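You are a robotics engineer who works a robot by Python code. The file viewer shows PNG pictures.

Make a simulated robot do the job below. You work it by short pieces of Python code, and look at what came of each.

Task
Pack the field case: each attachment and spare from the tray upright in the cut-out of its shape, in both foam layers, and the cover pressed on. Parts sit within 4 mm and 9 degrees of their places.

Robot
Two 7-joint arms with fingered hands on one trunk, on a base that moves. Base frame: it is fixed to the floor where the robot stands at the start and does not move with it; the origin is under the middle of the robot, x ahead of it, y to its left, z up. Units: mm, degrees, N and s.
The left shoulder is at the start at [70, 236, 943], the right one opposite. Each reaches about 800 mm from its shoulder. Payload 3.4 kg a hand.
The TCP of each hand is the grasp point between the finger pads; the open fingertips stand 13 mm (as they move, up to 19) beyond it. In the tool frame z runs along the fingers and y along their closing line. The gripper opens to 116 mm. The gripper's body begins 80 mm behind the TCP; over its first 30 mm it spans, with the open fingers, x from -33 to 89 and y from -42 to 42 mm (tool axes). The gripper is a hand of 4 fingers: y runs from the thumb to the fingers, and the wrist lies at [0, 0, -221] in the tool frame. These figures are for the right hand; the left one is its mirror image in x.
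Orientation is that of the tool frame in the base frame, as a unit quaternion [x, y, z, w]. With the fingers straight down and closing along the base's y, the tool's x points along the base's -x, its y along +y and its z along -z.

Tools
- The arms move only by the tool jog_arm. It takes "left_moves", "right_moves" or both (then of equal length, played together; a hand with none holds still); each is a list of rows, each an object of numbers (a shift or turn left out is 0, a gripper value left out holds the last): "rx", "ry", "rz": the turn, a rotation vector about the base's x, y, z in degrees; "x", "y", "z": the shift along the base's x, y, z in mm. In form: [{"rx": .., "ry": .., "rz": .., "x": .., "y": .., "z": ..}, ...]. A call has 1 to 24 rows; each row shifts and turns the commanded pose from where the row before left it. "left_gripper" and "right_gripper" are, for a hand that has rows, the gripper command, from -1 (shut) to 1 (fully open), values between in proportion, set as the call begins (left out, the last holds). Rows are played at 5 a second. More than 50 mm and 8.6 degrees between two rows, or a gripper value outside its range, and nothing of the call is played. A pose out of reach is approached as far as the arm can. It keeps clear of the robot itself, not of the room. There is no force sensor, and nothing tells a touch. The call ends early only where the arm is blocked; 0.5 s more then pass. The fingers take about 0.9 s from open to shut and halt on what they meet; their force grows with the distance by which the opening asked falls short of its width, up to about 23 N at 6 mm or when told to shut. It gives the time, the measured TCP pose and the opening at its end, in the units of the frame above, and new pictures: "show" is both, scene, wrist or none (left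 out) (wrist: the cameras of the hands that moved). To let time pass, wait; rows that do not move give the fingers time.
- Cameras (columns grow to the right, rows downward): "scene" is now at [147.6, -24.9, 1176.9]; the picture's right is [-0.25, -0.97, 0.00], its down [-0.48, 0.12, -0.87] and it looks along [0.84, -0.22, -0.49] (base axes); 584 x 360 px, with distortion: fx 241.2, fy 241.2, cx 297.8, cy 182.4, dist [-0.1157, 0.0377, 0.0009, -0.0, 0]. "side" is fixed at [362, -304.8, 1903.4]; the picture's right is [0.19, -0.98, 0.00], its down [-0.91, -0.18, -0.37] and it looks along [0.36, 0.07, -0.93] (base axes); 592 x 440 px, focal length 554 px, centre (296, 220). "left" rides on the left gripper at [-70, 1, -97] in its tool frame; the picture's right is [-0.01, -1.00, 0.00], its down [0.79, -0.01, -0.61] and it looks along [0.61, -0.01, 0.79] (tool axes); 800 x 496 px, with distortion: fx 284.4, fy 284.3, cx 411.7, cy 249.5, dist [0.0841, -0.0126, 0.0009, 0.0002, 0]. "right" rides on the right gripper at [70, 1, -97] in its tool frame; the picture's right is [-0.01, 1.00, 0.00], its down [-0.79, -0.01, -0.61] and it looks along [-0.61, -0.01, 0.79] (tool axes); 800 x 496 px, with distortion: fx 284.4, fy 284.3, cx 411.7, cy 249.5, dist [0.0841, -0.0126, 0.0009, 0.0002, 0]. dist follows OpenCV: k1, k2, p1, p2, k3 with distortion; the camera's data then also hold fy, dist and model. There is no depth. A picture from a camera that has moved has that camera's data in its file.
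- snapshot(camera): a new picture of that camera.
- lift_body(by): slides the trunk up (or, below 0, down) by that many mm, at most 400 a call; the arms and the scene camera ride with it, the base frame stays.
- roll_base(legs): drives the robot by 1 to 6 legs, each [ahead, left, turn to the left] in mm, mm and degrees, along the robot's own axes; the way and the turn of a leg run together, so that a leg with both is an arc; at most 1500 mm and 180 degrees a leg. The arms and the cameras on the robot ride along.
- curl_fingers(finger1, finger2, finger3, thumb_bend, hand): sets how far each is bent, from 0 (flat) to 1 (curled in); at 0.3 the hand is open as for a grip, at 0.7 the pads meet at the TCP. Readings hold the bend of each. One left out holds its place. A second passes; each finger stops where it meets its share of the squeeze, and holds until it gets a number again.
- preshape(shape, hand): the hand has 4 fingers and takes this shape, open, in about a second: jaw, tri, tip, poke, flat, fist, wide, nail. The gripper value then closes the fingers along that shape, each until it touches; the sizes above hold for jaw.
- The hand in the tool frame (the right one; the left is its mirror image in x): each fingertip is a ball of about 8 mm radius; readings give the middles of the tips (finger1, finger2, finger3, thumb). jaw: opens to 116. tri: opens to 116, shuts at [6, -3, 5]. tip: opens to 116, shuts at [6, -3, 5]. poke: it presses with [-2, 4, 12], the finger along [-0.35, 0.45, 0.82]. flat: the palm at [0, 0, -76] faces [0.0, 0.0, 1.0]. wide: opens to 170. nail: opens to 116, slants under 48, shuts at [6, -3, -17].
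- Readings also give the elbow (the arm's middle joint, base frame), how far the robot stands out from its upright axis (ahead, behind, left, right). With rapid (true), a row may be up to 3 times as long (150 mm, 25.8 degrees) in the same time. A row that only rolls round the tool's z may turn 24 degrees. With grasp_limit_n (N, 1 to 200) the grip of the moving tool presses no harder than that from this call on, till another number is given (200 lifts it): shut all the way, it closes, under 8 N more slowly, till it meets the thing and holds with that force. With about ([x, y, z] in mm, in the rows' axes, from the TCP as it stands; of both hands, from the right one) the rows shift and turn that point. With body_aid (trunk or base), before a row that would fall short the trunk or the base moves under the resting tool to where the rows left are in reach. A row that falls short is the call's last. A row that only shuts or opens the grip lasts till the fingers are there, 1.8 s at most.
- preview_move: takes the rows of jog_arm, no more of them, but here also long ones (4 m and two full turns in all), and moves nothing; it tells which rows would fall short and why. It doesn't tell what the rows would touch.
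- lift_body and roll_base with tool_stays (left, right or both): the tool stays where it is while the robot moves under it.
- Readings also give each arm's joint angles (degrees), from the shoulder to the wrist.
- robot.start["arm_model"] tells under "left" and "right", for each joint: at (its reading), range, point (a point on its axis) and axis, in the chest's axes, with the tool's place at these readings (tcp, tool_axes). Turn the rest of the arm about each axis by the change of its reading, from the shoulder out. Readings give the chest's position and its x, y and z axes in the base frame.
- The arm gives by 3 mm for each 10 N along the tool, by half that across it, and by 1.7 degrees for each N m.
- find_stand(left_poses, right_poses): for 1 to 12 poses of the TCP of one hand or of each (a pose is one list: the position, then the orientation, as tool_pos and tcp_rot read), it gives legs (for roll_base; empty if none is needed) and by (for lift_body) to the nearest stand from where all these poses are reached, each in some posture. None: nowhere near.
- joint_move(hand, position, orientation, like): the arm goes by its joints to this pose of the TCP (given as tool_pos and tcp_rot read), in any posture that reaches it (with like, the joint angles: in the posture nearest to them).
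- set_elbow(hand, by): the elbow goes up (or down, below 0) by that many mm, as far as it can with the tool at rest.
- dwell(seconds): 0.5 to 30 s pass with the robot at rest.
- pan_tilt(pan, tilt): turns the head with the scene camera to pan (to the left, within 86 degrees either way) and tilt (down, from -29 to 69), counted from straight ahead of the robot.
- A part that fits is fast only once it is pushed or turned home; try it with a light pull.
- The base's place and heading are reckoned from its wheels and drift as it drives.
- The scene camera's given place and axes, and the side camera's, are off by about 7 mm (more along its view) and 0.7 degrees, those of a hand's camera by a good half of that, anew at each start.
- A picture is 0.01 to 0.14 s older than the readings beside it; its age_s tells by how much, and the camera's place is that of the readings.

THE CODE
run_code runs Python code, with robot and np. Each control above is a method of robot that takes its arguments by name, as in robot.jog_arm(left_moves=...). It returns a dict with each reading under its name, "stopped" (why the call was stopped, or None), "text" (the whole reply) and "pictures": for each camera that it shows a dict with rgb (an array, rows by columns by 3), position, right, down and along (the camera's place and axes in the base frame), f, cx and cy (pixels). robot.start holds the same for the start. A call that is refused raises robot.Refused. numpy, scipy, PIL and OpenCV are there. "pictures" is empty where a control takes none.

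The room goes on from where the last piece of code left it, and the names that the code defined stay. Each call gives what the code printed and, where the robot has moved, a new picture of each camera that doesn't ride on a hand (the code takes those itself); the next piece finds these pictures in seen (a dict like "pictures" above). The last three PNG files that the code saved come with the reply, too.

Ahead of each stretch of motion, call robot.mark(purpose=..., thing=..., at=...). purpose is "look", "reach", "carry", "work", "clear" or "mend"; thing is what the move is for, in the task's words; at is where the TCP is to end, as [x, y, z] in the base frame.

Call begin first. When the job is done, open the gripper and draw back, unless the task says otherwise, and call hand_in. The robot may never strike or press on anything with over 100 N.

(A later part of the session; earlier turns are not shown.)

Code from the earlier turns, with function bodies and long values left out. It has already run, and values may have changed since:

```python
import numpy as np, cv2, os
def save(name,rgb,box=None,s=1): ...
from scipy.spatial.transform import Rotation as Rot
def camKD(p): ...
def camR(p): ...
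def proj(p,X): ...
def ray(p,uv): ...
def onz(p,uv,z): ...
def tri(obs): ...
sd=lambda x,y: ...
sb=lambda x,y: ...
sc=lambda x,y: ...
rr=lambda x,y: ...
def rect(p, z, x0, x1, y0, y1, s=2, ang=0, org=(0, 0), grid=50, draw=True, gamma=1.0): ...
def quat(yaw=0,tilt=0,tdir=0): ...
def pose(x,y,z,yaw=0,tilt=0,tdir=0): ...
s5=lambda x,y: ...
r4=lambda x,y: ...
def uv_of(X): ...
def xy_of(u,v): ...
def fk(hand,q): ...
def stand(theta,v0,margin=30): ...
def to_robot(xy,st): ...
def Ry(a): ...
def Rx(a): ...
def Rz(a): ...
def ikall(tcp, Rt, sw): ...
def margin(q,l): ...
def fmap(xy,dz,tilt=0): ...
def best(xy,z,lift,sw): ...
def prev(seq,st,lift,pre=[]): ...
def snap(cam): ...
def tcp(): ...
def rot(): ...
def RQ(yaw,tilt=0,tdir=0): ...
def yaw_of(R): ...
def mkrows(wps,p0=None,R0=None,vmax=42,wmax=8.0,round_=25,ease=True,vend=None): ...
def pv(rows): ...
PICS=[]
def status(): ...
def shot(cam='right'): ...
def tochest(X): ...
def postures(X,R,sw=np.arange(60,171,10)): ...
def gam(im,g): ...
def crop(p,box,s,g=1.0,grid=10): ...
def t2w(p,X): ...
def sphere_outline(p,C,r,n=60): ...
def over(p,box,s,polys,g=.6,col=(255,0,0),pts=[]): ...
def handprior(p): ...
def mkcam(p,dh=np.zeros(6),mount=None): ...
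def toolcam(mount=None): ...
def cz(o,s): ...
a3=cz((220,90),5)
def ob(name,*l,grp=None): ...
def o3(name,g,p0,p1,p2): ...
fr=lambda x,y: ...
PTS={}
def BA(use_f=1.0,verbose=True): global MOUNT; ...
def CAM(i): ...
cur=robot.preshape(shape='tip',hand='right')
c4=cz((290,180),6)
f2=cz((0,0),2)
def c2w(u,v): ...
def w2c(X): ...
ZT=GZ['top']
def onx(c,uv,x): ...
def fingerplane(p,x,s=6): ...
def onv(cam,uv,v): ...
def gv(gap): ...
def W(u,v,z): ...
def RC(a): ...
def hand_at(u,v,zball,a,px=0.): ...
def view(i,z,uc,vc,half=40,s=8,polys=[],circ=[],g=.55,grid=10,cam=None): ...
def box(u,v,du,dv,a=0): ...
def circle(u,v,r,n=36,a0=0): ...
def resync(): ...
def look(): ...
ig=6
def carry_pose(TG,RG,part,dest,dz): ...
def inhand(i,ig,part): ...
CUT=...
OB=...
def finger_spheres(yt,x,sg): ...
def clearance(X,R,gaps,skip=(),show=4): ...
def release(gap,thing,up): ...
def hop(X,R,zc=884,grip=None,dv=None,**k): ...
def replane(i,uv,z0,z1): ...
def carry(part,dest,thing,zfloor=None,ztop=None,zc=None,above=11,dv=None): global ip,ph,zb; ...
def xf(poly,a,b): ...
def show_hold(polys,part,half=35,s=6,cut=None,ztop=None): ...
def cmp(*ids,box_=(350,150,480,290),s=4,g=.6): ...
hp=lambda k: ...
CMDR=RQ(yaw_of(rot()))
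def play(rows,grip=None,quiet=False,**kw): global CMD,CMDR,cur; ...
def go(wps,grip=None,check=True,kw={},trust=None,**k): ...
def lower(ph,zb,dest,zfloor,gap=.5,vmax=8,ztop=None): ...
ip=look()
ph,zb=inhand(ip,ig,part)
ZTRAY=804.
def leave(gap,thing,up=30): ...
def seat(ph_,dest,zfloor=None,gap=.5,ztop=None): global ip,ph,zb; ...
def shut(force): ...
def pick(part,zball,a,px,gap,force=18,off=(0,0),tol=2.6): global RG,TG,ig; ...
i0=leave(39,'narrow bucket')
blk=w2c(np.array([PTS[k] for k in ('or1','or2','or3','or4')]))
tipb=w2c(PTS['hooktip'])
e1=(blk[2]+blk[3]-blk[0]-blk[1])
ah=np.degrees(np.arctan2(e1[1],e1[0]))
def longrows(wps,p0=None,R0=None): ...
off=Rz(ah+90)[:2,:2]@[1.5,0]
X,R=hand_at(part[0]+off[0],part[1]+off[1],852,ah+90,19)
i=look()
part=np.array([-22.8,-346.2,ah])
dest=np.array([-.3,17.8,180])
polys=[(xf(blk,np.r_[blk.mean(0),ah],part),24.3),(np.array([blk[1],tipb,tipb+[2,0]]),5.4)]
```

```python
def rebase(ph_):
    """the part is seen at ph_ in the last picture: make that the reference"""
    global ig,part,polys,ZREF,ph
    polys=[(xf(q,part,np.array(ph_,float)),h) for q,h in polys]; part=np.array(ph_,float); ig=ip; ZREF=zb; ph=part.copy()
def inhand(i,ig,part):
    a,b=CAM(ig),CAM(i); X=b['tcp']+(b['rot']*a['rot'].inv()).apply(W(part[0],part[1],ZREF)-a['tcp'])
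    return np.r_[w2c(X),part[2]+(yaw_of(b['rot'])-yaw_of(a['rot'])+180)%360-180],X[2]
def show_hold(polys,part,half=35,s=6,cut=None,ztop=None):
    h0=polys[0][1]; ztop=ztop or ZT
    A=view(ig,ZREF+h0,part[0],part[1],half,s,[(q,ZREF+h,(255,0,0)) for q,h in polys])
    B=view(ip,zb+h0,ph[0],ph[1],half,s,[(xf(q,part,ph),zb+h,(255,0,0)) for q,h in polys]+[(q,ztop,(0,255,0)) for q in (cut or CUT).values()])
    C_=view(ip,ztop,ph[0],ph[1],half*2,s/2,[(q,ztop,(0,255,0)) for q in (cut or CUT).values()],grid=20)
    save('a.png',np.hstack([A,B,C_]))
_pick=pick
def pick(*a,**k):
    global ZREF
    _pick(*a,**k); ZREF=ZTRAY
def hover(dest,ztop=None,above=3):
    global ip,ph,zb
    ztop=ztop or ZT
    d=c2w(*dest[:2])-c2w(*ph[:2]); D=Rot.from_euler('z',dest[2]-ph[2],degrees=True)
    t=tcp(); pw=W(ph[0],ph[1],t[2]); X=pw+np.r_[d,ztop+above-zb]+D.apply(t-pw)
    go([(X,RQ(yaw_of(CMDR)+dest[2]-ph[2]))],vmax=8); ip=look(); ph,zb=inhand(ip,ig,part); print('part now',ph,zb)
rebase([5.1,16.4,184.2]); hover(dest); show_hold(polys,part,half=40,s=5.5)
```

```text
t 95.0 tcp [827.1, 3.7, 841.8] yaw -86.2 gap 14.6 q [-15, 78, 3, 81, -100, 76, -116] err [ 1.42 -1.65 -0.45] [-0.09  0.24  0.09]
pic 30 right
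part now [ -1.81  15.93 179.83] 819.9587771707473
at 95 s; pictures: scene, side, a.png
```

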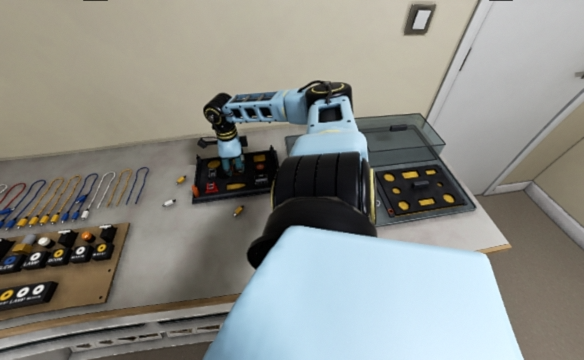

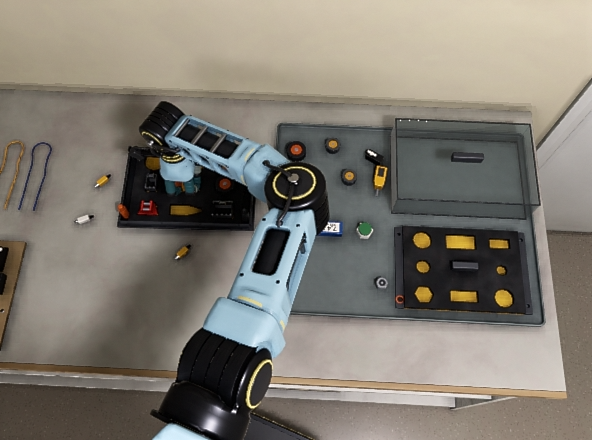

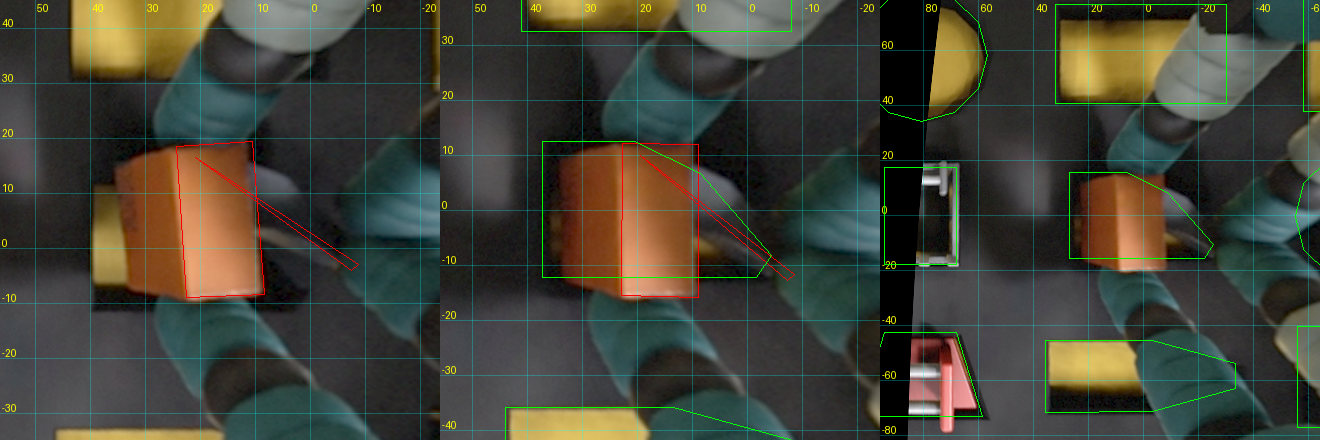

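```python
seat([-1.6,16.2,180],dest); ph,zb=inhand(ip,ig,part); print(ph,zb); show_hold(polys,part,half=40,s=5.5)
```

```text
t 96.0 tcp [829.0, 6.5, 835.0] yaw -86.4 gap 14.6 q [-12, 77, 0, 80, -101, 76, -117] err [ 2.   -0.17  0.21] [ 0.24  0.25 -0.07]
aim [828.52   5.64 834.54]
pic 31 right
seat err [ 0.11 -0.59  0.19]
[ -0.43  17.03 179.67] 812.8309401727519
at 96 s; pictures: scene, side, a.png
```

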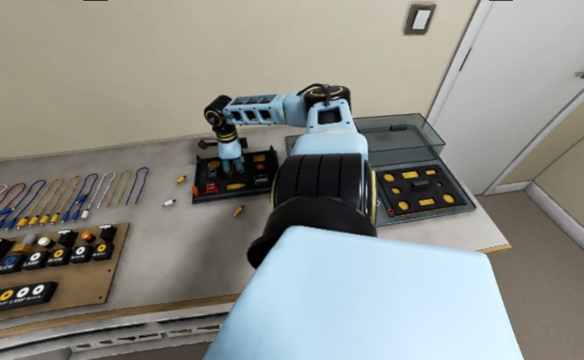

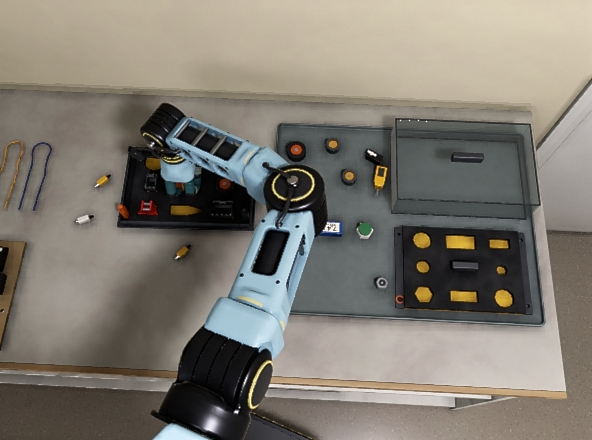

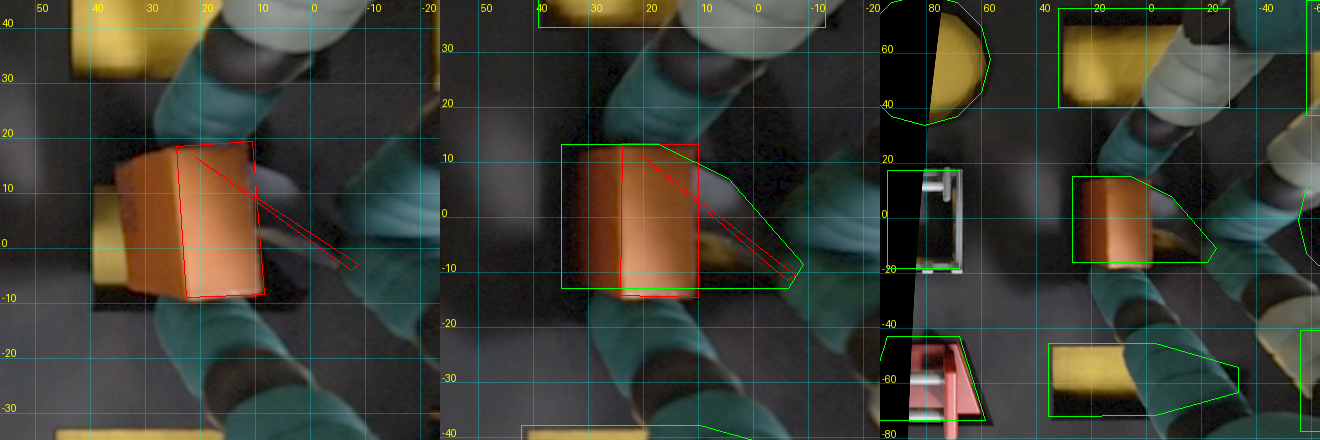

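```python
i0=leave(35,'ripper hook'); OB['hook']=(box(-.3,17.8,28,14),836.5); hk=polys; hkp=part
b1,b2_=w2c(PTS['lb1']),w2c(PTS['lb2']); al=np.degrees(np.arctan2(*(b1-b2_)[::-1])); part=np.r_[(b1+b2_)/2+Rz(al)[:2,:2]@[0,15.7],al]; print(part)
print(clearance(*hand_at(part[0],part[1],820.5,al+180),([40],[40]),skip=['longb']),clearance(*hand_at(58.6,1,828.5,270),([39],[39])))
X,R=hand_at(part[0],part[1],852,al+180)
robot.mark(purpose='reach',thing='long bucket',at=[float(a) for a in X-[0,0,31]])
hop(X,R,880,grip=gv(40)); i=look()
save('a.png',np.hstack([view(i0,836.4,0,5,35,7,[(CUT['hook'],ZT,(0,255,0)),box(-.3,17.8,28,14)]),view(i,827.5,part[0],part[1],40,490/80,[box(*part[:2],57.5,31.5,al)])]))
```

```text
t 97.2 tcp [828.2, 7.5, 834.7] yaw -86.4 gap 34.7 q [-11, 77, -1, 80, -101, 76, -117] err [ 1.2   0.83 -0.09] [ 0.24  0.25 -0.07]
t 98.0 tcp [829.4, 2.8, 866.0] yaw -86.3 gap 34.5 q [-24, 81, 13, 83, -97, 78, -116] err [ 1.68 -1.5   1.18] [-0.08  0.08  0.01]
pic 32 right
[ -23.07 -241.96   15.51]
[('gsq', 14.6), ('gsqp', 16.3), ('batt', 35.1), ('swB', 56.4)] [('hook', 4.3), ('wheelB', 37.0), ('smallb', 42.9), ('wideb', 67.1)]
t 100.8 tcp [840.2, -236.6, 854.3] yaw -156.7 gap 39.5 q [-48, 38, 66, 95, -121, 96, -78] err [ 0.   -0.19 -2.87] [-0.02  0.11  0.08]
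aim [ 841.11 -235.83  857.  ]
pic 33 right
at 101 s; pictures: scene, side, a.png
```

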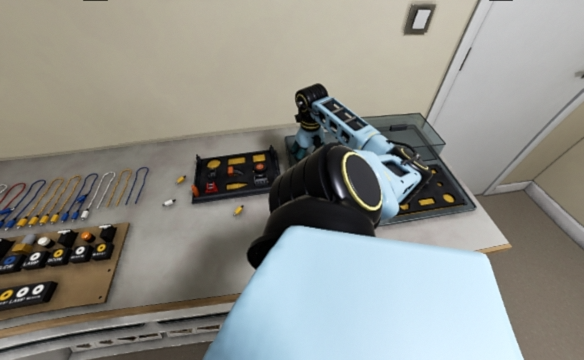

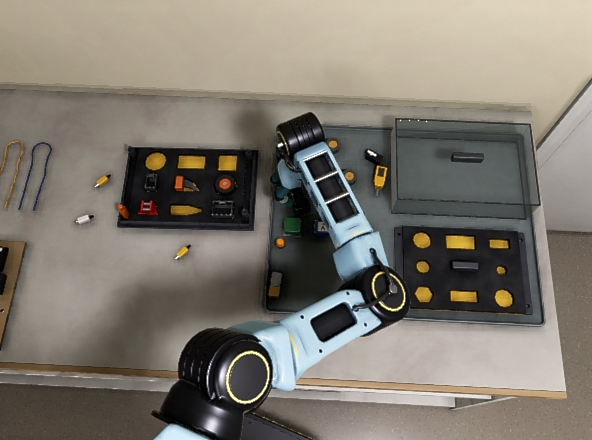

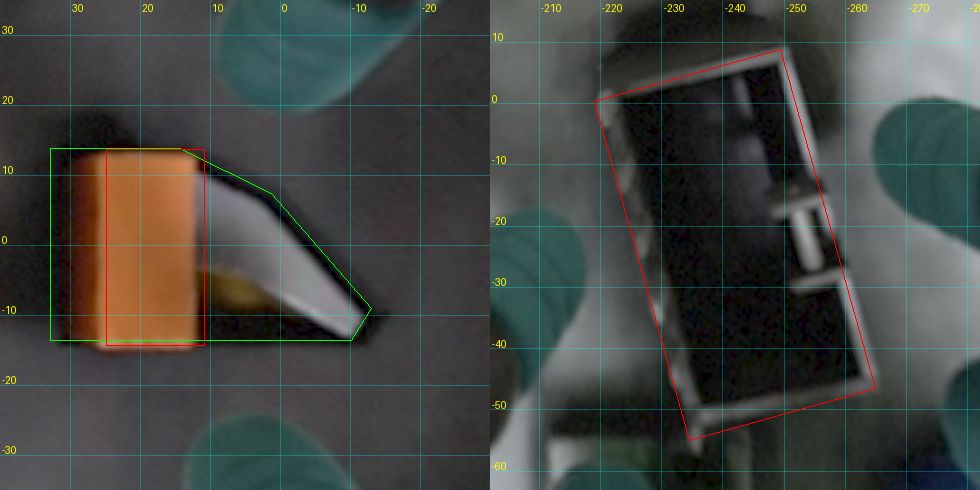

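```python
part=np.array([-22.8,-241.8,al]); dest=np.array([58.6,1,90]); polys=[(box(*part[:2],57.5,31.5,al),23.5)]
pick(part,820.5,al+180,0,40,force=16); del OB['longb']
carry(part,dest,'long bucket to the long cut-out')
show_hold(polys,part,half=40,s=5.5)
```

```text
t 101.8 tcp [840.3, -234.5, 825.7] yaw -156.7 gap 39.5 q [-47, 38, 61, 92, -123, 91, -79] err [-0.46  1.31 -1.04] [-0.11 -0.02  0.08]
aim [ 841.36 -235.63  825.5 ]
103.0 27.9 [ 20.8  20.8 -21.3 -21.6]
103.3 27.8 [ 20.8  21.  -21.3 -21.6]
103.6 27.8 [ 20.8  21.  -21.3 -21.6]
pic 34 right
t 106.9 tcp [890.7, 16.6, 848.4] yaw -82.1 gap 28.1 q [-65, 110, 19, 58, -53, 58, -140] err [ 2.9   1.85 -2.59] [-0.18  0.31  0.02]
aim [888.7   15.19 850.51]
pic 35 right
part now [60.77  1.76 90.06] 827.4519093732567
at 107 s; pictures: scene, side, a.png
```

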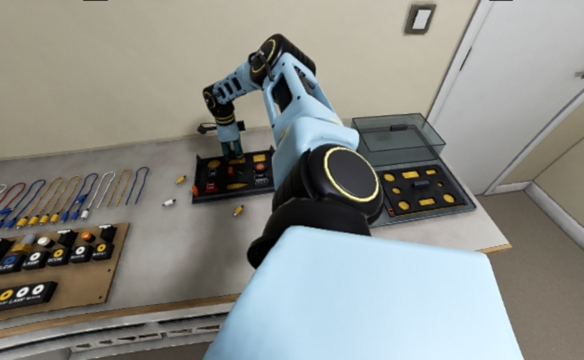

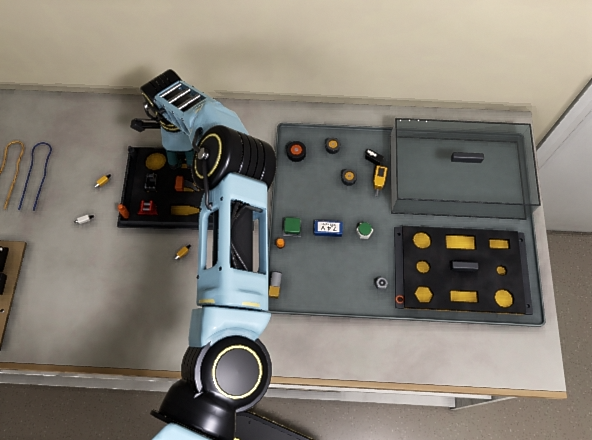

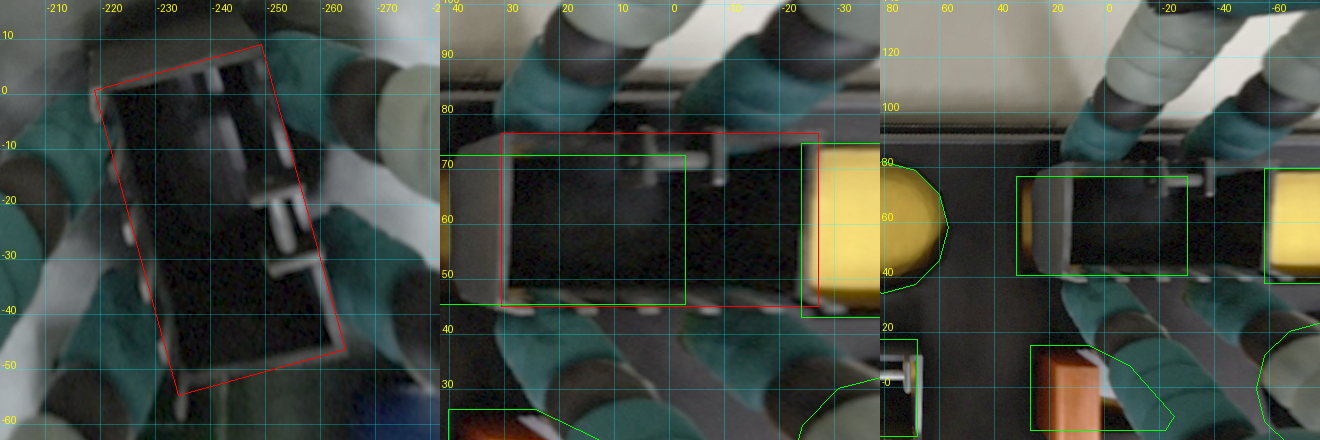

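```python
seat([60.4,1.5,90],dest); ph,zb=inhand(ip,ig,part); print(ph,zb); show_hold(polys,part,half=40,s=5.5)
```

```text
t 107.8 tcp [889.2, 15.1, 834.9] yaw -82.1 gap 28.2 q [-65, 114, 10, 57, -42, 53, -144] err [ 2.71  0.87 -0.85] [-0.02  0.32  0.02]
aim [889.17  15.54 833.76]
pic 36 right
seat err [-0.24 -1.42  0.75]
[58.52 -0.12 90.05] 813.3021524040045
at 108 s; pictures: scene, side, a.png
```

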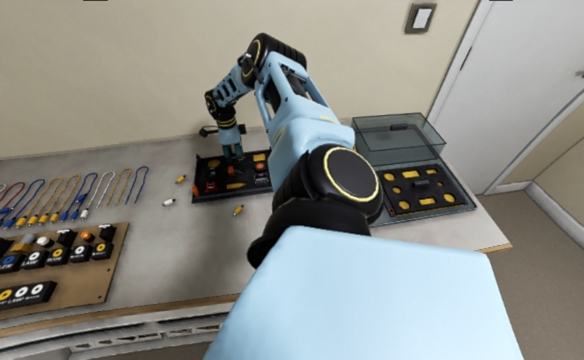

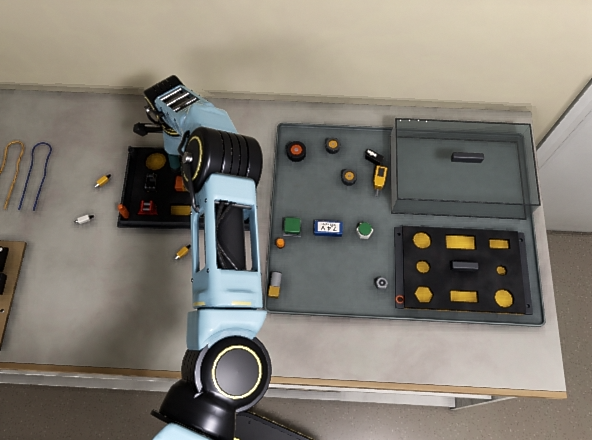

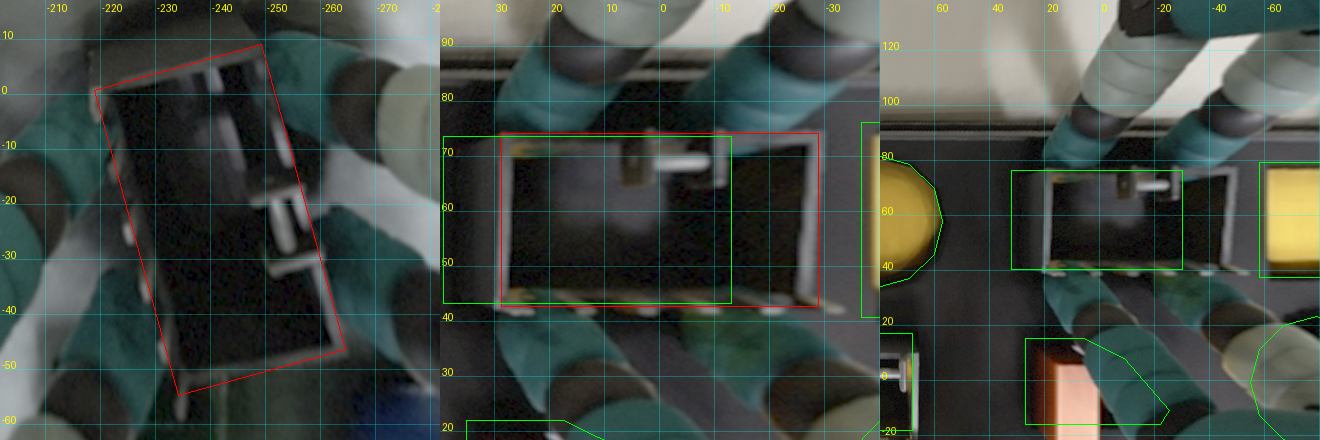

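```python
i0=leave(39,'long bucket'); OB['longb']=(box(58.6,1,31.5,57.5),838)
def hoprows(X,R,zc=884,dv=None):
    t=tcp(); zc=max(zc,X[2]+12); return [(np.r_[t[:2],max(zc,t[2]+1)],rot()),(np.r_[X[:2],zc],R,dv),(X,R)]
for nm,(X,R) in dict(gsq=hand_at(-89,-225,852,270,19),wheelA=hand_at(90,-231,850,180),wheelA270=hand_at(90,-231,850,270)).items():
    print(nm,pv(longrows(hoprows(X,R,880)+[(X-[0,0,31],R)])))
g=w2c(np.array([PTS[k] for k in ('g1','g2','g3','g4')])); print(g,g.mean(0),w2c(PTS['gp1']),w2c(PTS['gp2']))
for o in (0,2,4,6): print(o,clearance(*hand_at(-89,-227+o,822,270,19),([38,31],[38,20,0]),skip=['gsq','gsqp'],show=3),clearance(*hand_at(58.5,-79+o,830,270,19),([36,31],[36,20,0]),show=3))
for o in (0,-4,-8): print(o,clearance(*hand_at(-89+o,-227,822,180,19),([38,31],[38,20,0]),skip=['gsq','gsqp'],show=3),clearance(*hand_at(58.5+o,-79,830,180,19),([36,31],[36,20,0]),show=3))
print('4f',clearance(*hand_at(-89,-227,822,270,0),([36,28],[36,28]),skip=['gsq','gsqp'],show=3),clearance(*hand_at(58.5,-79,830,270,0),([34],[34]),show=3))
save('a.png',view(i0,835.6,58.6,1,40,6,[(CUT['long'],ZT,(0,255,0)),box(58.6,1,31.5,57.5)]))
```

```text
t 109.0 tcp [889.7, 15.2, 834.5] yaw -82.1 gap 38.6 q [-66, 114, 10, 57, -42, 53, -144] err [ 3.21  0.97 -1.25] [-0.02  0.32  0.02]
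t 109.8 tcp [886.5, 14.7, 865.5] yaw -82.1 gap 38.8 q [-54, 113, 4, 61, -46, 56, -141] err [-0.43  1.23  0.1 ] [-0.1   0.24  0.02]
pic 37 right
gsq every row is in reach
wheelA every row is in reach
wheelA270 every row is in reach
[[ -75.66 -243.08]
 [-105.21 -242.97]
 [-105.35 -212.54]
 [ -75.46 -212.85]] [ -90.42 -227.86] [ -71.31 -246.97] [-109.   -246.68]
0 [('batt', 2.8), ('beacon', 8.6), ('motor', 56.0)] [('postFR', -5.9), ('pinFR', -0.9), ('wheelB', 0.5)]
2 [('batt', 4.8), ('beacon', 6.9), ('motor', 55.5)] [('postFR', -3.9), ('wheelB', 0.6), ('pinFR', 1.1)]
4 [('beacon', 5.1), ('batt', 6.8), ('motor', 55.1)] [('postFR', -1.9), ('wheelB', 0.8), ('pinFR', 3.1)]
6 [('beacon', 3.5), ('batt', 8.8), ('motor', 54.7)] [('postFR', 0.1), ('wheelB', 1.1), ('pinFR', 5.1)]
0 [('beacon', -8.0), ('batt', 10.8), ('postNR', 43.3)] [('wheelB', -6.5), ('postFR', 1.6), ('pinFR', 2.1)]
-4 [('beacon', -8.0), ('batt', 10.8), ('postNR', 44.7)] [('wheelB', -8.3), ('postFR', 4.2), ('pinFR', 5.1)]
-8 [('beacon', -7.9), ('batt', 10.8), ('motor', 42.7)] [('wheelB', -8.3), ('postFR', 7.1), ('pinFR', 8.5)]
4f [('beacon', -4.5), ('batt', 22.8), ('motor', 54.2)] [('wheelB', 6.5), ('postFR', 16.6), ('pinFR', 21.6)]
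at 110 s; pictures: scene, side, a.png
```

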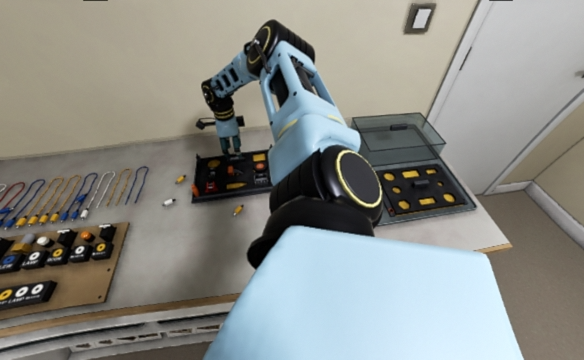

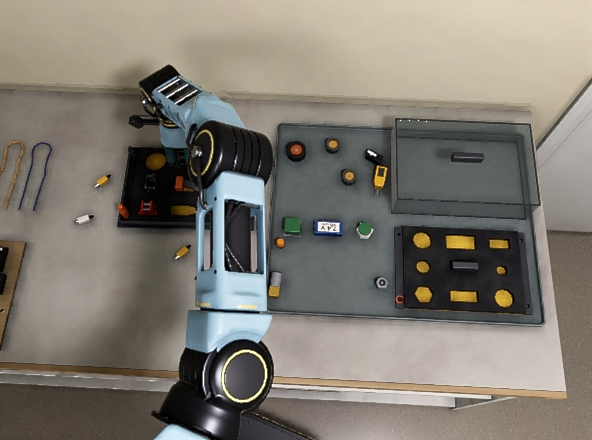

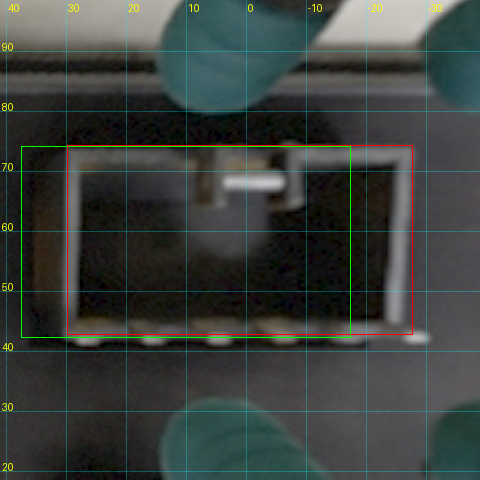

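```python
part=np.array([-90.4,-227.9,0.]); dest=np.array([58.5,-79,0]); off=np.array([-3.,0])
print(clearance(*hand_at(part[0]-3,part[1],822,180,-19),([38,20,0],[38,30]),skip=['gsq','gsqp']),clearance(*hand_at(58.5-3,-79,830,180,-19),([36,20,0],[36,30])))
X,R=hand_at(part[0]-3,part[1],853,180,-19)
robot.mark(purpose='reach',thing='green compactor plate',at=[float(a) for a in X-[0,0,31]])
hop(X,R,880,grip=gv(38)); i=look()
save('a.png',view(i,828,part[0],part[1],40,7,[box(*part[:2],30,30),(box(*part[:2],38,38),808.5,(0,255,255))]))
```

```text
[('batt', 10.0), ('beacon', 18.3), ('postNR', 42.7), ('pinNR', 43.6)] [('postFR', 3.5), ('pinFR', 4.3), ('longb', 11.1), ('wheelB', 31.6)]
t 113.8 tcp [786.3, -229.1, 858.5] yaw -172.1 gap 38.8 q [0, 129, -79, 109, -22, 22, -84] err [-0.86  0.18 -0.04] [ 0.35 -0.09  0.18]
aim [ 788.36 -228.8   858.  ]
pic 38 right
at 114 s; pictures: scene, side, a.png
```

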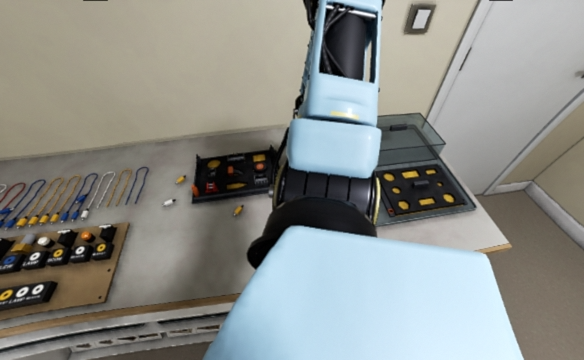

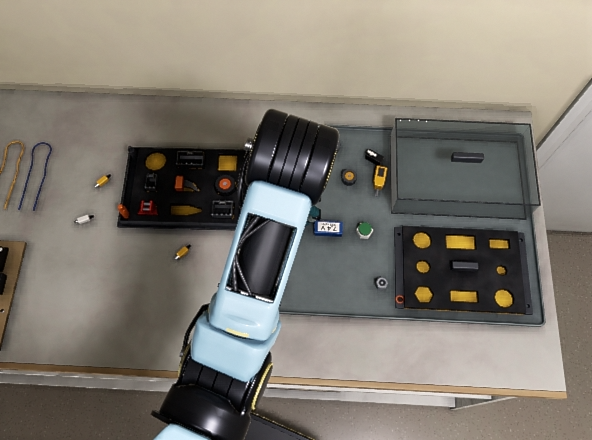

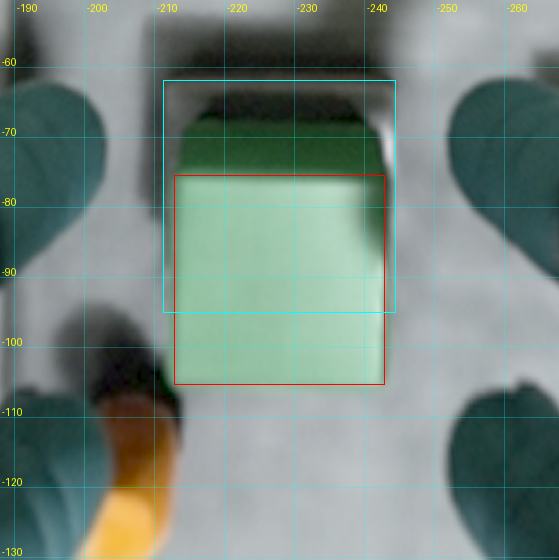

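```python
part=np.array([-90.6,-227.9,0.]); polys=[(box(*part[:2],30,30),24),(box(*part[:2],38,38),4.5)]
X,R=hand_at(part[0]-3,part[1],823,180,-19); Xd,_=hand_at(55.5,-79,831,180,-19)
print(pv(longrows([(X,R),(X+[0,0,60],R),(Xd+[0,0,52],R),(Xd,R)])))
pick(part,823,180,-19,38,force=20,off=off); del OB['gsq'],OB['gsqp']
carry(part,dest,'compactor plate to the square cut-out')
show_hold(polys,part,half=40,s=5.5)
```

```text
every row is in reach
t 114.8 tcp [789.7, -228.2, 827.6] yaw -172.2 gap 38.8 q [-2, 123, -78, 106, -23, 20, -83] err [ 1.99  1.19 -0.8 ] [0.34 0.02 0.07]
aim [ 788.16 -228.83  828.  ]
119.9 8.2 [  6.1  20.6 -21.9  -3.9]
120.2 8.2 [  6.1  20.6 -21.9  -3.9]
pic 39 right
t 123.0 tcp [918.1, -59.0, 853.4] yaw -172.2 gap 8.2 q [-49, 114, -17, 59, -27, 51, -69] err [ 2.49  3.15 -0.14] [ 0.23  0.02 -0.15]
aim [917.05 -61.71 852.85]
pic 40 right
part now [ 59.87 -76.89  -0.21] 829.5282719388564
at 123 s; pictures: scene, side, a.png
```

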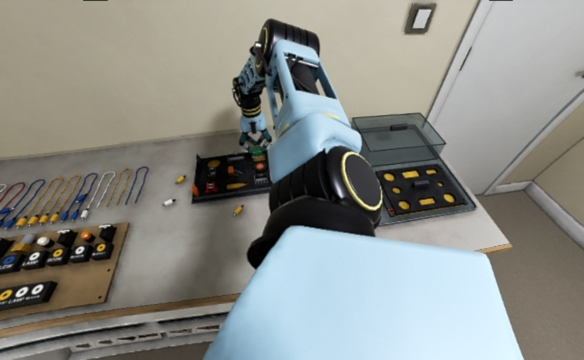

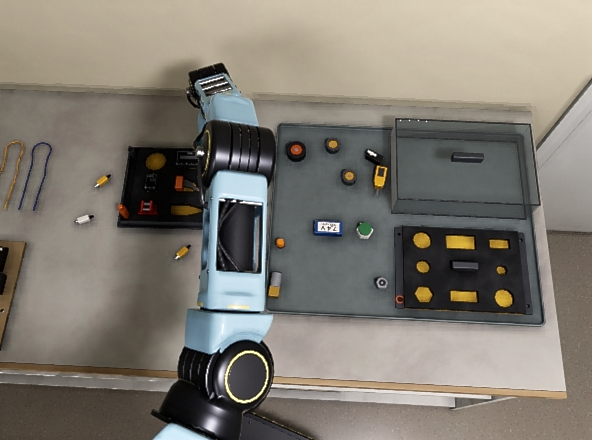

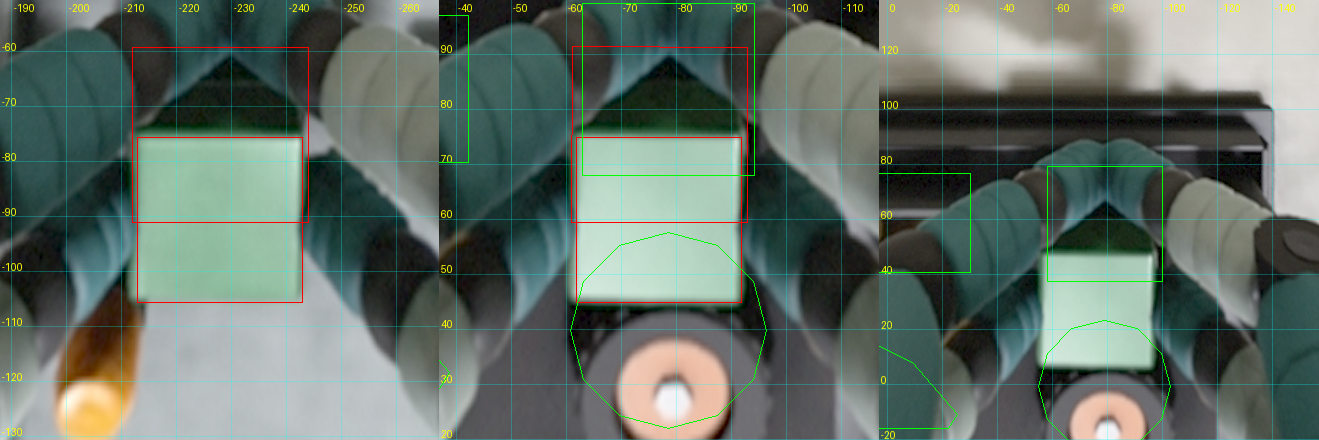

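```python
def settle(ph_,dest,zfloor=None,ztop=None,gap=.5):
    global ph,zb
    dest=np.array(dest,float); rebase(ph_)
    if np.linalg.norm(ph[:2]-dest[:2])>2.0 or abs(ph[2]-dest[2])>2: hover(dest+np.r_[.2*(ph[:2]-dest[:2]),0],ztop,above=3.5)
    q=ph.copy(); q[:2]=dest[:2]+.8*(ph[:2]-dest[:2])
    seat(q,dest,zfloor,gap=gap,ztop=ztop); ph,zb=inhand(ip,ig,part); print('seated',ph,zb)
settle([60,-76.3,-.2],dest); show_hold(polys,part,half=40,s=5.5)
```

```text
t 126.4 tcp [916.4, -62.3, 846.1] yaw -172.2 gap 8.2 q [-50, 114, -17, 60, -27, 50, -69] err [1.49 1.65 0.23] [-0.02  0.23 -0.35]
pic 41 right
part now [ 57.52 -79.54  -0.1 ] 822.7959718159108
t 127.6 tcp [916.3, -62.6, 835.1] yaw -172.2 gap 8.2 q [-54, 113, -13, 58, -27, 49, -69] err [ 0.71  0.66 -0.7 ] [-0.02  0.23 -0.45]
aim [916.88 -62.36 836.05]
pic 42 right
seat err [-1.03 -0.66 -0.72]
seated [ 57.18 -79.56  -0.15] 811.8502880267761
at 128 s; pictures: scene, side, a.png
```

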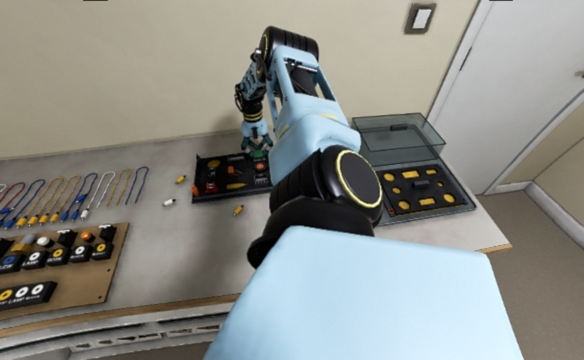

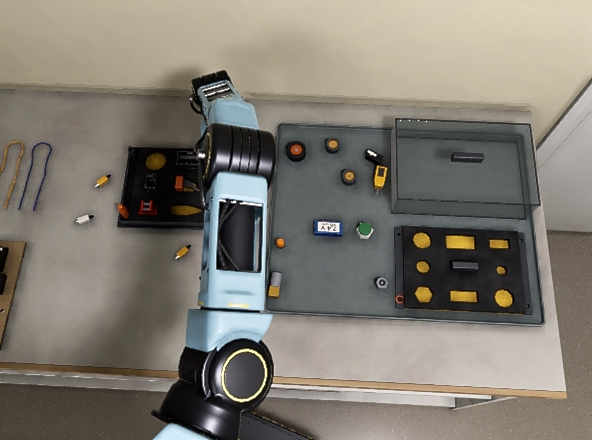

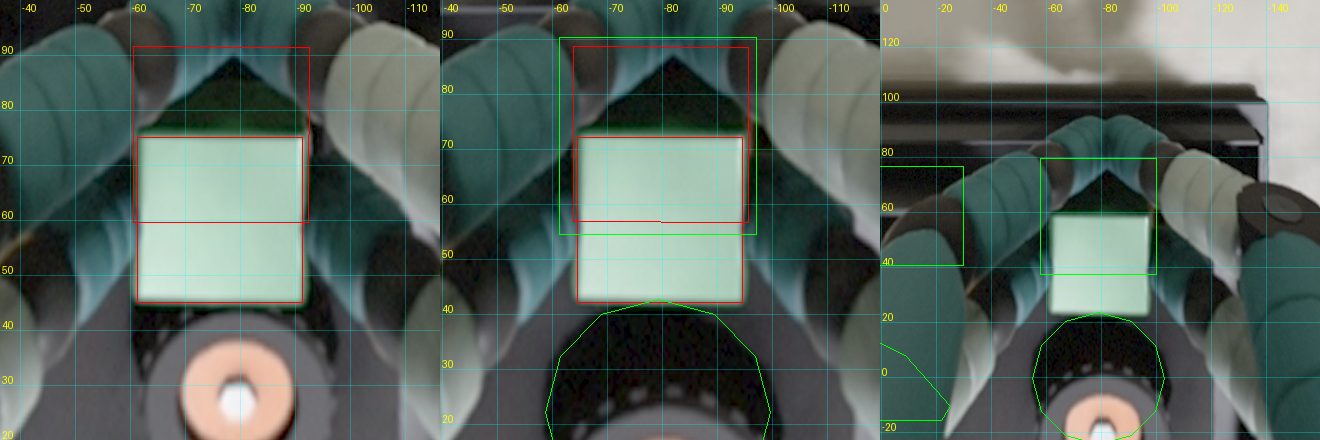

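```python
i0=leave(36,'compactor plate'); OB['gsq']=(box(58.5,-79,30,30),836)
part=np.array([90,-231,0.]); dest=np.array([58,81,0.])
print(clearance(*hand_at(58,81,827,90),([35],[35])))
X,R=hand_at(part[0],part[1],850,90); Xd,_=hand_at(58,81,827,90)
print(pv(longrows(hoprows(X,R,880)+[(X-[0,0,31],R),(X+[0,0,27],R),(Xd+[0,0,52],R),(Xd,R)])))
robot.mark(purpose='reach',thing='far big wheel',at=[float(a) for a in X-[0,0,31]])
hop(X,R,880,grip=gv(36)); i=look()
save('a.png',np.hstack([view(i0,836.1,58.5,-79,35,7,[(CUT['square'],ZT,(0,255,0)),box(58.5,-79,30,30)]),view(i,824.5,part[0],part[1],35,7,[circle(*part[:2],12),(circle(*part[:2],21),826.5,(255,0,0))])]))
```

```text
t 128.8 tcp [916.3, -62.5, 835.5] yaw -172.2 gap 36.3 q [-54, 113, -13, 58, -27, 49, -69] err [ 0.71  0.76 -0.3 ] [ 0.1   0.24 -0.45]
t 129.8 tcp [915.9, -63.8, 862.6] yaw -171.7 gap 35.1 q [-42, 114, -22, 62, -28, 51, -68] err [ 1.18 -0.14 -3.16] [0.09 0.35 0.01]
pic 43 right
[('smallb', 5.0), ('postFL', 14.8), ('pinFL', 19.8), ('longb', 25.5)]
every row is in reach
t 133.2 tcp [950.5, -210.4, 855.5] yaw 97.5 gap 35.1 q [-36, 109, -50, 54, -2, 51, -7] err [ 0.18 -0.01 -0.19] [ 0.17 -0.15 -0.19]
aim [ 951.68 -209.76  855.  ]
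pic 44 right
at 133 s; pictures: scene, side, a.png
```

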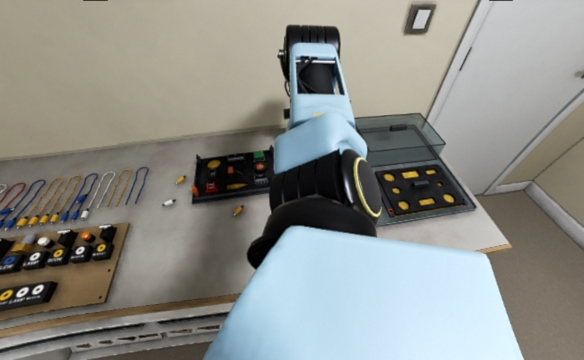

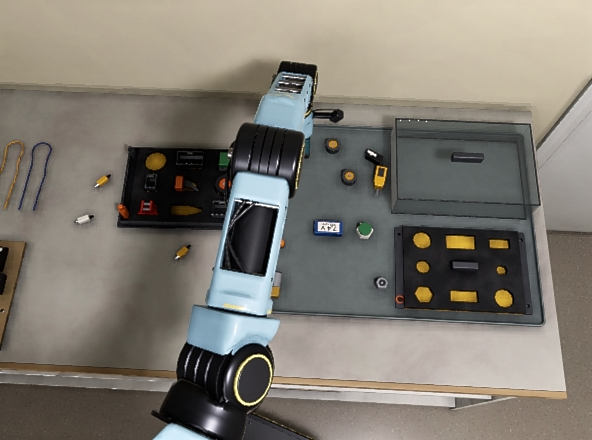

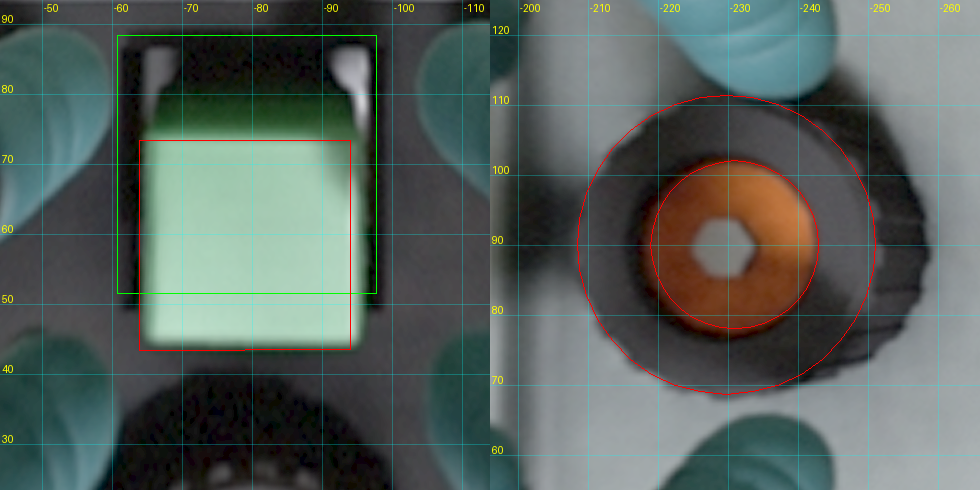

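```python
part=np.array([89.5,-230.5,0.]); polys=[(circle(*part[:2],12),20.5),(circle(*part[:2],21),22)]
pick(part,819.5,90,0,36); del OB['wheelA']
carry(part,dest,'big wheel to the far left round cut-out')
show_hold(polys,part)
```

```text
t 134.4 tcp [951.4, -210.0, 823.7] yaw 97.5 gap 35.1 q [-46, 104, -38, 50, -6, 50, -5] err [ 0.87 -0.23 -1.43] [ 0.17 -0.15 -0.19]
aim [ 951.12 -209.33  824.5 ]
135.4 24.8 [ 19.   19.2 -19.1 -18.6]
135.8 24.8 [ 19.   19.2 -19.1 -18.6]
pic 45 right
t 139.9 tcp [875.0, 92.7, 847.2] yaw 97.5 gap 24.9 q [43, 56, -26, 44, -122, 87, 44] err [-1.95 -0.94 -2.69] [ 0.1  -0.24  0.03]
aim [878.05  94.29 849.08]
pic 46 right
part now [55.04 79.29  0.  ] 827.5948081469986
at 140 s; pictures: scene, side, a.png
```

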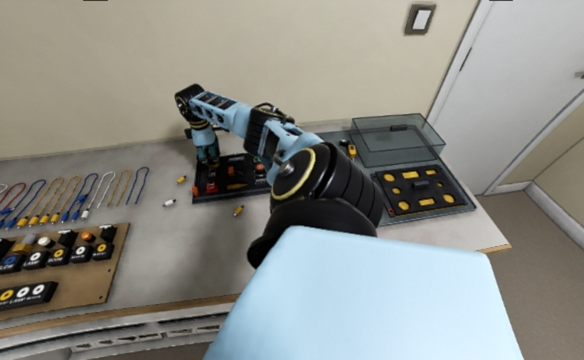

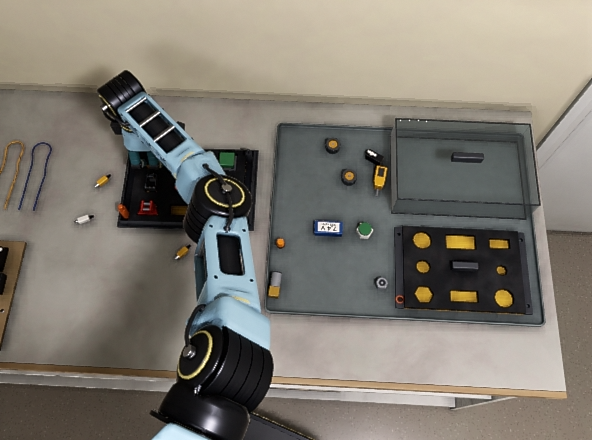

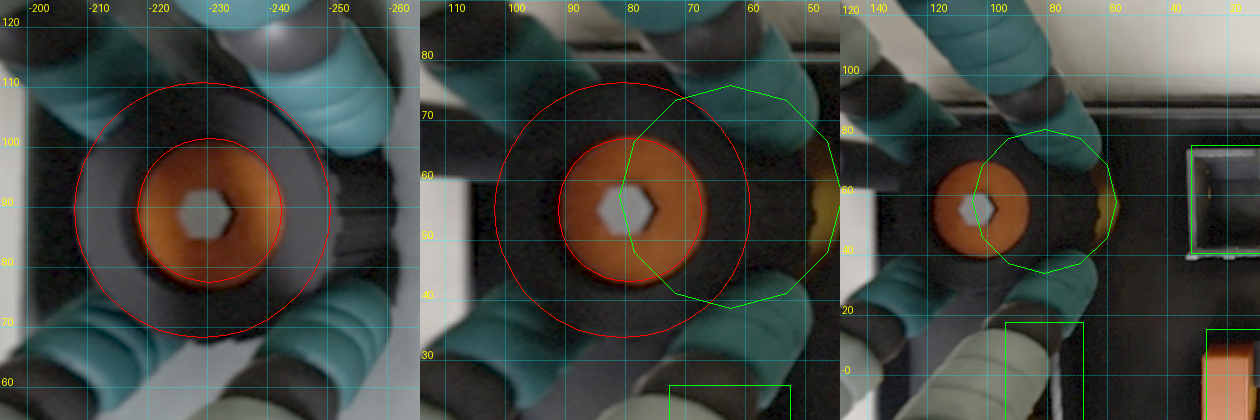

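```python
settle([54.7,79.2,0],dest)
i0=leave(35,'big wheel'); OB['wheelA']=(circle(58,81,21),835)
po=w2c(onz(CAM(3),np.array([a3(*q) for q in [(318,252),(597,311),(672,298),(674,185),(605,142),(303,84)]]),827)); print(po)
print('pin tip',[w2c(onz(CAM(3),a3(820,240),z)) for z in (812,816)],[w2c(onz(CAM(27),f2(1022,138),z)) for z in (812,816)])
print('cover top corner',[ (z,w2c(onz(CAM(3),a3(1130,114),z)),w2c(onz(CAM(27),f2(1528,288),z))) for z in (875,880,885,890)])
sv=[a3(*q) for q in [(90,113),(237,186),(175,410),(47,350)]]
for z in (820,823,826): print(z,w2c(onz(CAM(3),np.array(sv),z)).round(1).tolist(),w2c(onz(CAM(4),np.array([c4(473,1153),c4(697,1170)]),z)).round(1).tolist())
save('a.png',np.hstack([view(i0,832.6,58,81,35,7,[(CUT['cFL'],ZT,(0,255,0)),circle(58,81,12)]),view(3,827,35,-410,70,3.5,[po],grid=20)]))
```

```text
t 140.7 tcp [878.1, 94.9, 843.8] yaw 97.5 gap 24.9 q [45, 55, -27, 41, -123, 86, 43] err [-0.78 -0.12  0.  ] [ 0.17 -0.15  0.03]
pic 47 right
part now [58.19 81.71  0.06] 823.7324702521155
t 141.8 tcp [877.6, 95.3, 832.9] yaw 97.5 gap 24.9 q [45, 54, -28, 39, -123, 84, 42] err [-0.99  0.98  0.13] [ 0.17 -0.15  0.08]
aim [878.42  94.59 832.33]
pic 48 right
seat err [-0.67  0.49  0.68]
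seated [57.46 81.72 -0.03] 813.2295179058176
t 142.7 tcp [878.0, 95.3, 833.1] yaw 97.5 gap 33.2 q [45, 54, -28, 39, -123, 84, 42] err [-0.59  0.98  0.33] [ 0.17 -0.15  0.08]
t 143.5 tcp [877.9, 96.0, 863.8] yaw 97.5 gap 34.5 q [45, 57, -27, 45, -122, 88, 45] err [0.28 1.78 0.4 ] [ 0.1  -0.24  0.08]
pic 49 right
[[  53.59 -408.65]
 [  17.62 -401.49]
 [   6.97 -403.4 ]
 [   4.76 -417.97]
 [  12.96 -423.  ]
 [  49.46 -428.83]]
pin tip [array([ -12.57, -406.84]), array([ -12.96, -408.02])] [array([ -11.66, -407.29]), array([ -10.62, -406.61])]
cover top corner [(875, array([ -49.76, -437.03]), array([ -53.41, -442.94])), (880, array([ -49.23, -438.12]), array([ -48.68, -439.33])), (885, array([ -48.71, -439.21]), array([ -43.94, -435.72])), (890, array([ -48.18, -440.29]), array([ -39.21, -432.11]))]
820 [[80.6, -423.2], [64.9, -414.8], [84.0, -383.2], [98.8, -391.8]] [[83.2, -425.4], [89.4, -385.3]]
823 [[79.0, -423.9], [63.4, -415.6], [82.3, -384.5], [96.9, -393.0]] [[78.0, -424.5], [84.0, -385.2]]
826 [[77.3, -424.5], [62.0, -416.4], [80.6, -385.8], [95.0, -394.1]] [[72.8, -423.7], [78.7, -385.1]]
at 143 s; pictures: scene, side, a.png
```

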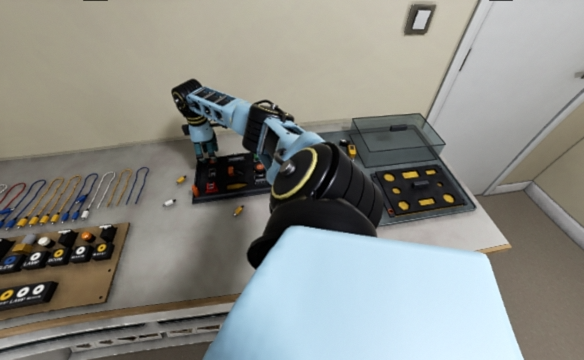

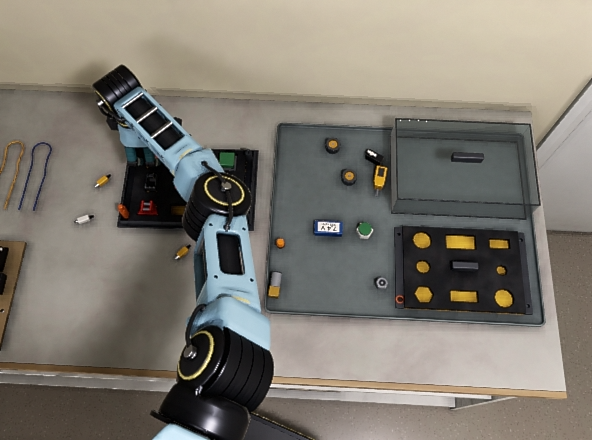

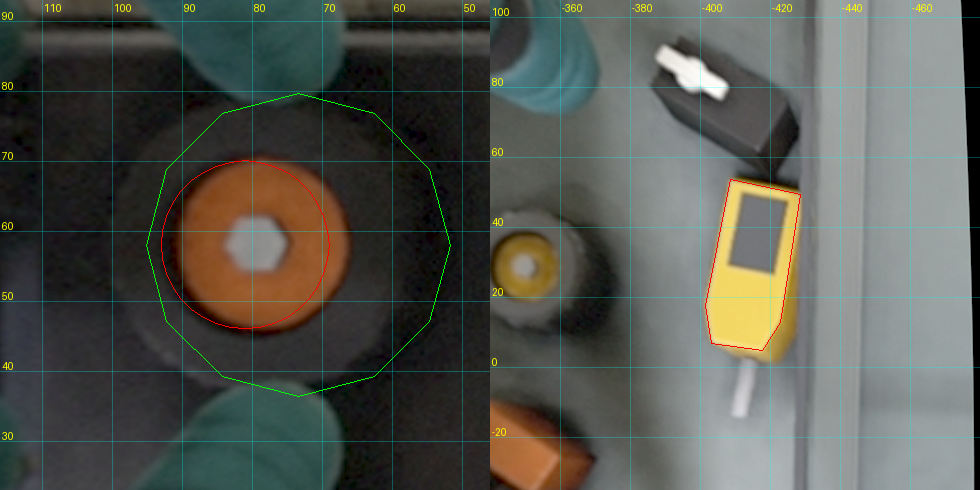

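```python
OB['cover']=(box(46,-583,192,288),880); OB['probe']=(po,827); OB['servo']=(np.array([[79.0,-423.9],[63.4,-415.6],[82.3,-384.5],[96.9,-393.0]]),829)
Rd=RC(80)*Rot.from_euler('y',-7,degrees=True)
def at_d(u,v,z): return W(u,v,z)-Rd.apply([19,0,5])
for q in [(30,-415.5),(10,-411),(-10,-394),(-30,-376)]: print(q,clearance(at_d(*q,832),Rd,([0],[0]),skip=['probe']))
X=at_d(30,-415.5,850)
robot.mark(purpose='reach',thing='top of the yellow hammer, to slide it clear of the cover',at=[float(a) for a in at_d(30,-415.5,832)])
print(pv(longrows(hoprows(X,Rd,880)+[(at_d(30,-415.5,832),Rd),(at_d(-30,-376,832),Rd)])))
hop(X,Rd,880,grip=-1); i=look(); print(cur['right_fingertips'])
save('a.png',view(i,827,35,-410,60,5,[po],grid=10)); save('b.png',gam(PICS[i]['rgb'],.7),None,1.5)
```

```text
(30, -415.5) [('cover', -0.5), ('swB', 9.1), ('servo', 14.5), ('swA', 67.2)]
(10, -411) [('cover', 4.0), ('swB', 8.2), ('servo', 29.8), ('hex', 62.9)]
(-10, -394) [('swB', 8.0), ('cover', 20.8), ('hex', 43.8), ('servo', 46.9)]
(-30, -376) [('swB', 22.5), ('hex', 27.6), ('batt', 35.4), ('cover', 38.7)]
every row is in reach
t 147.0 tcp [915.2, -380.0, 856.9] yaw 87.5 gap 0.1 q [43, 110, -125, 53, -4, 54, -19] err [-1.91  3.23 -1.16] [-0.19 -0.   -0.25]
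aim [ 917.77 -382.42  857.28]
pic 50 right
[[19.5, 5.8, 4.9], [-19.0, 5.5, 4.4], [-18.3, -3.5, 3.8], [18.8, -4.2, 3.8]]
at 147 s; pictures: scene, side, a.png, b.png
```

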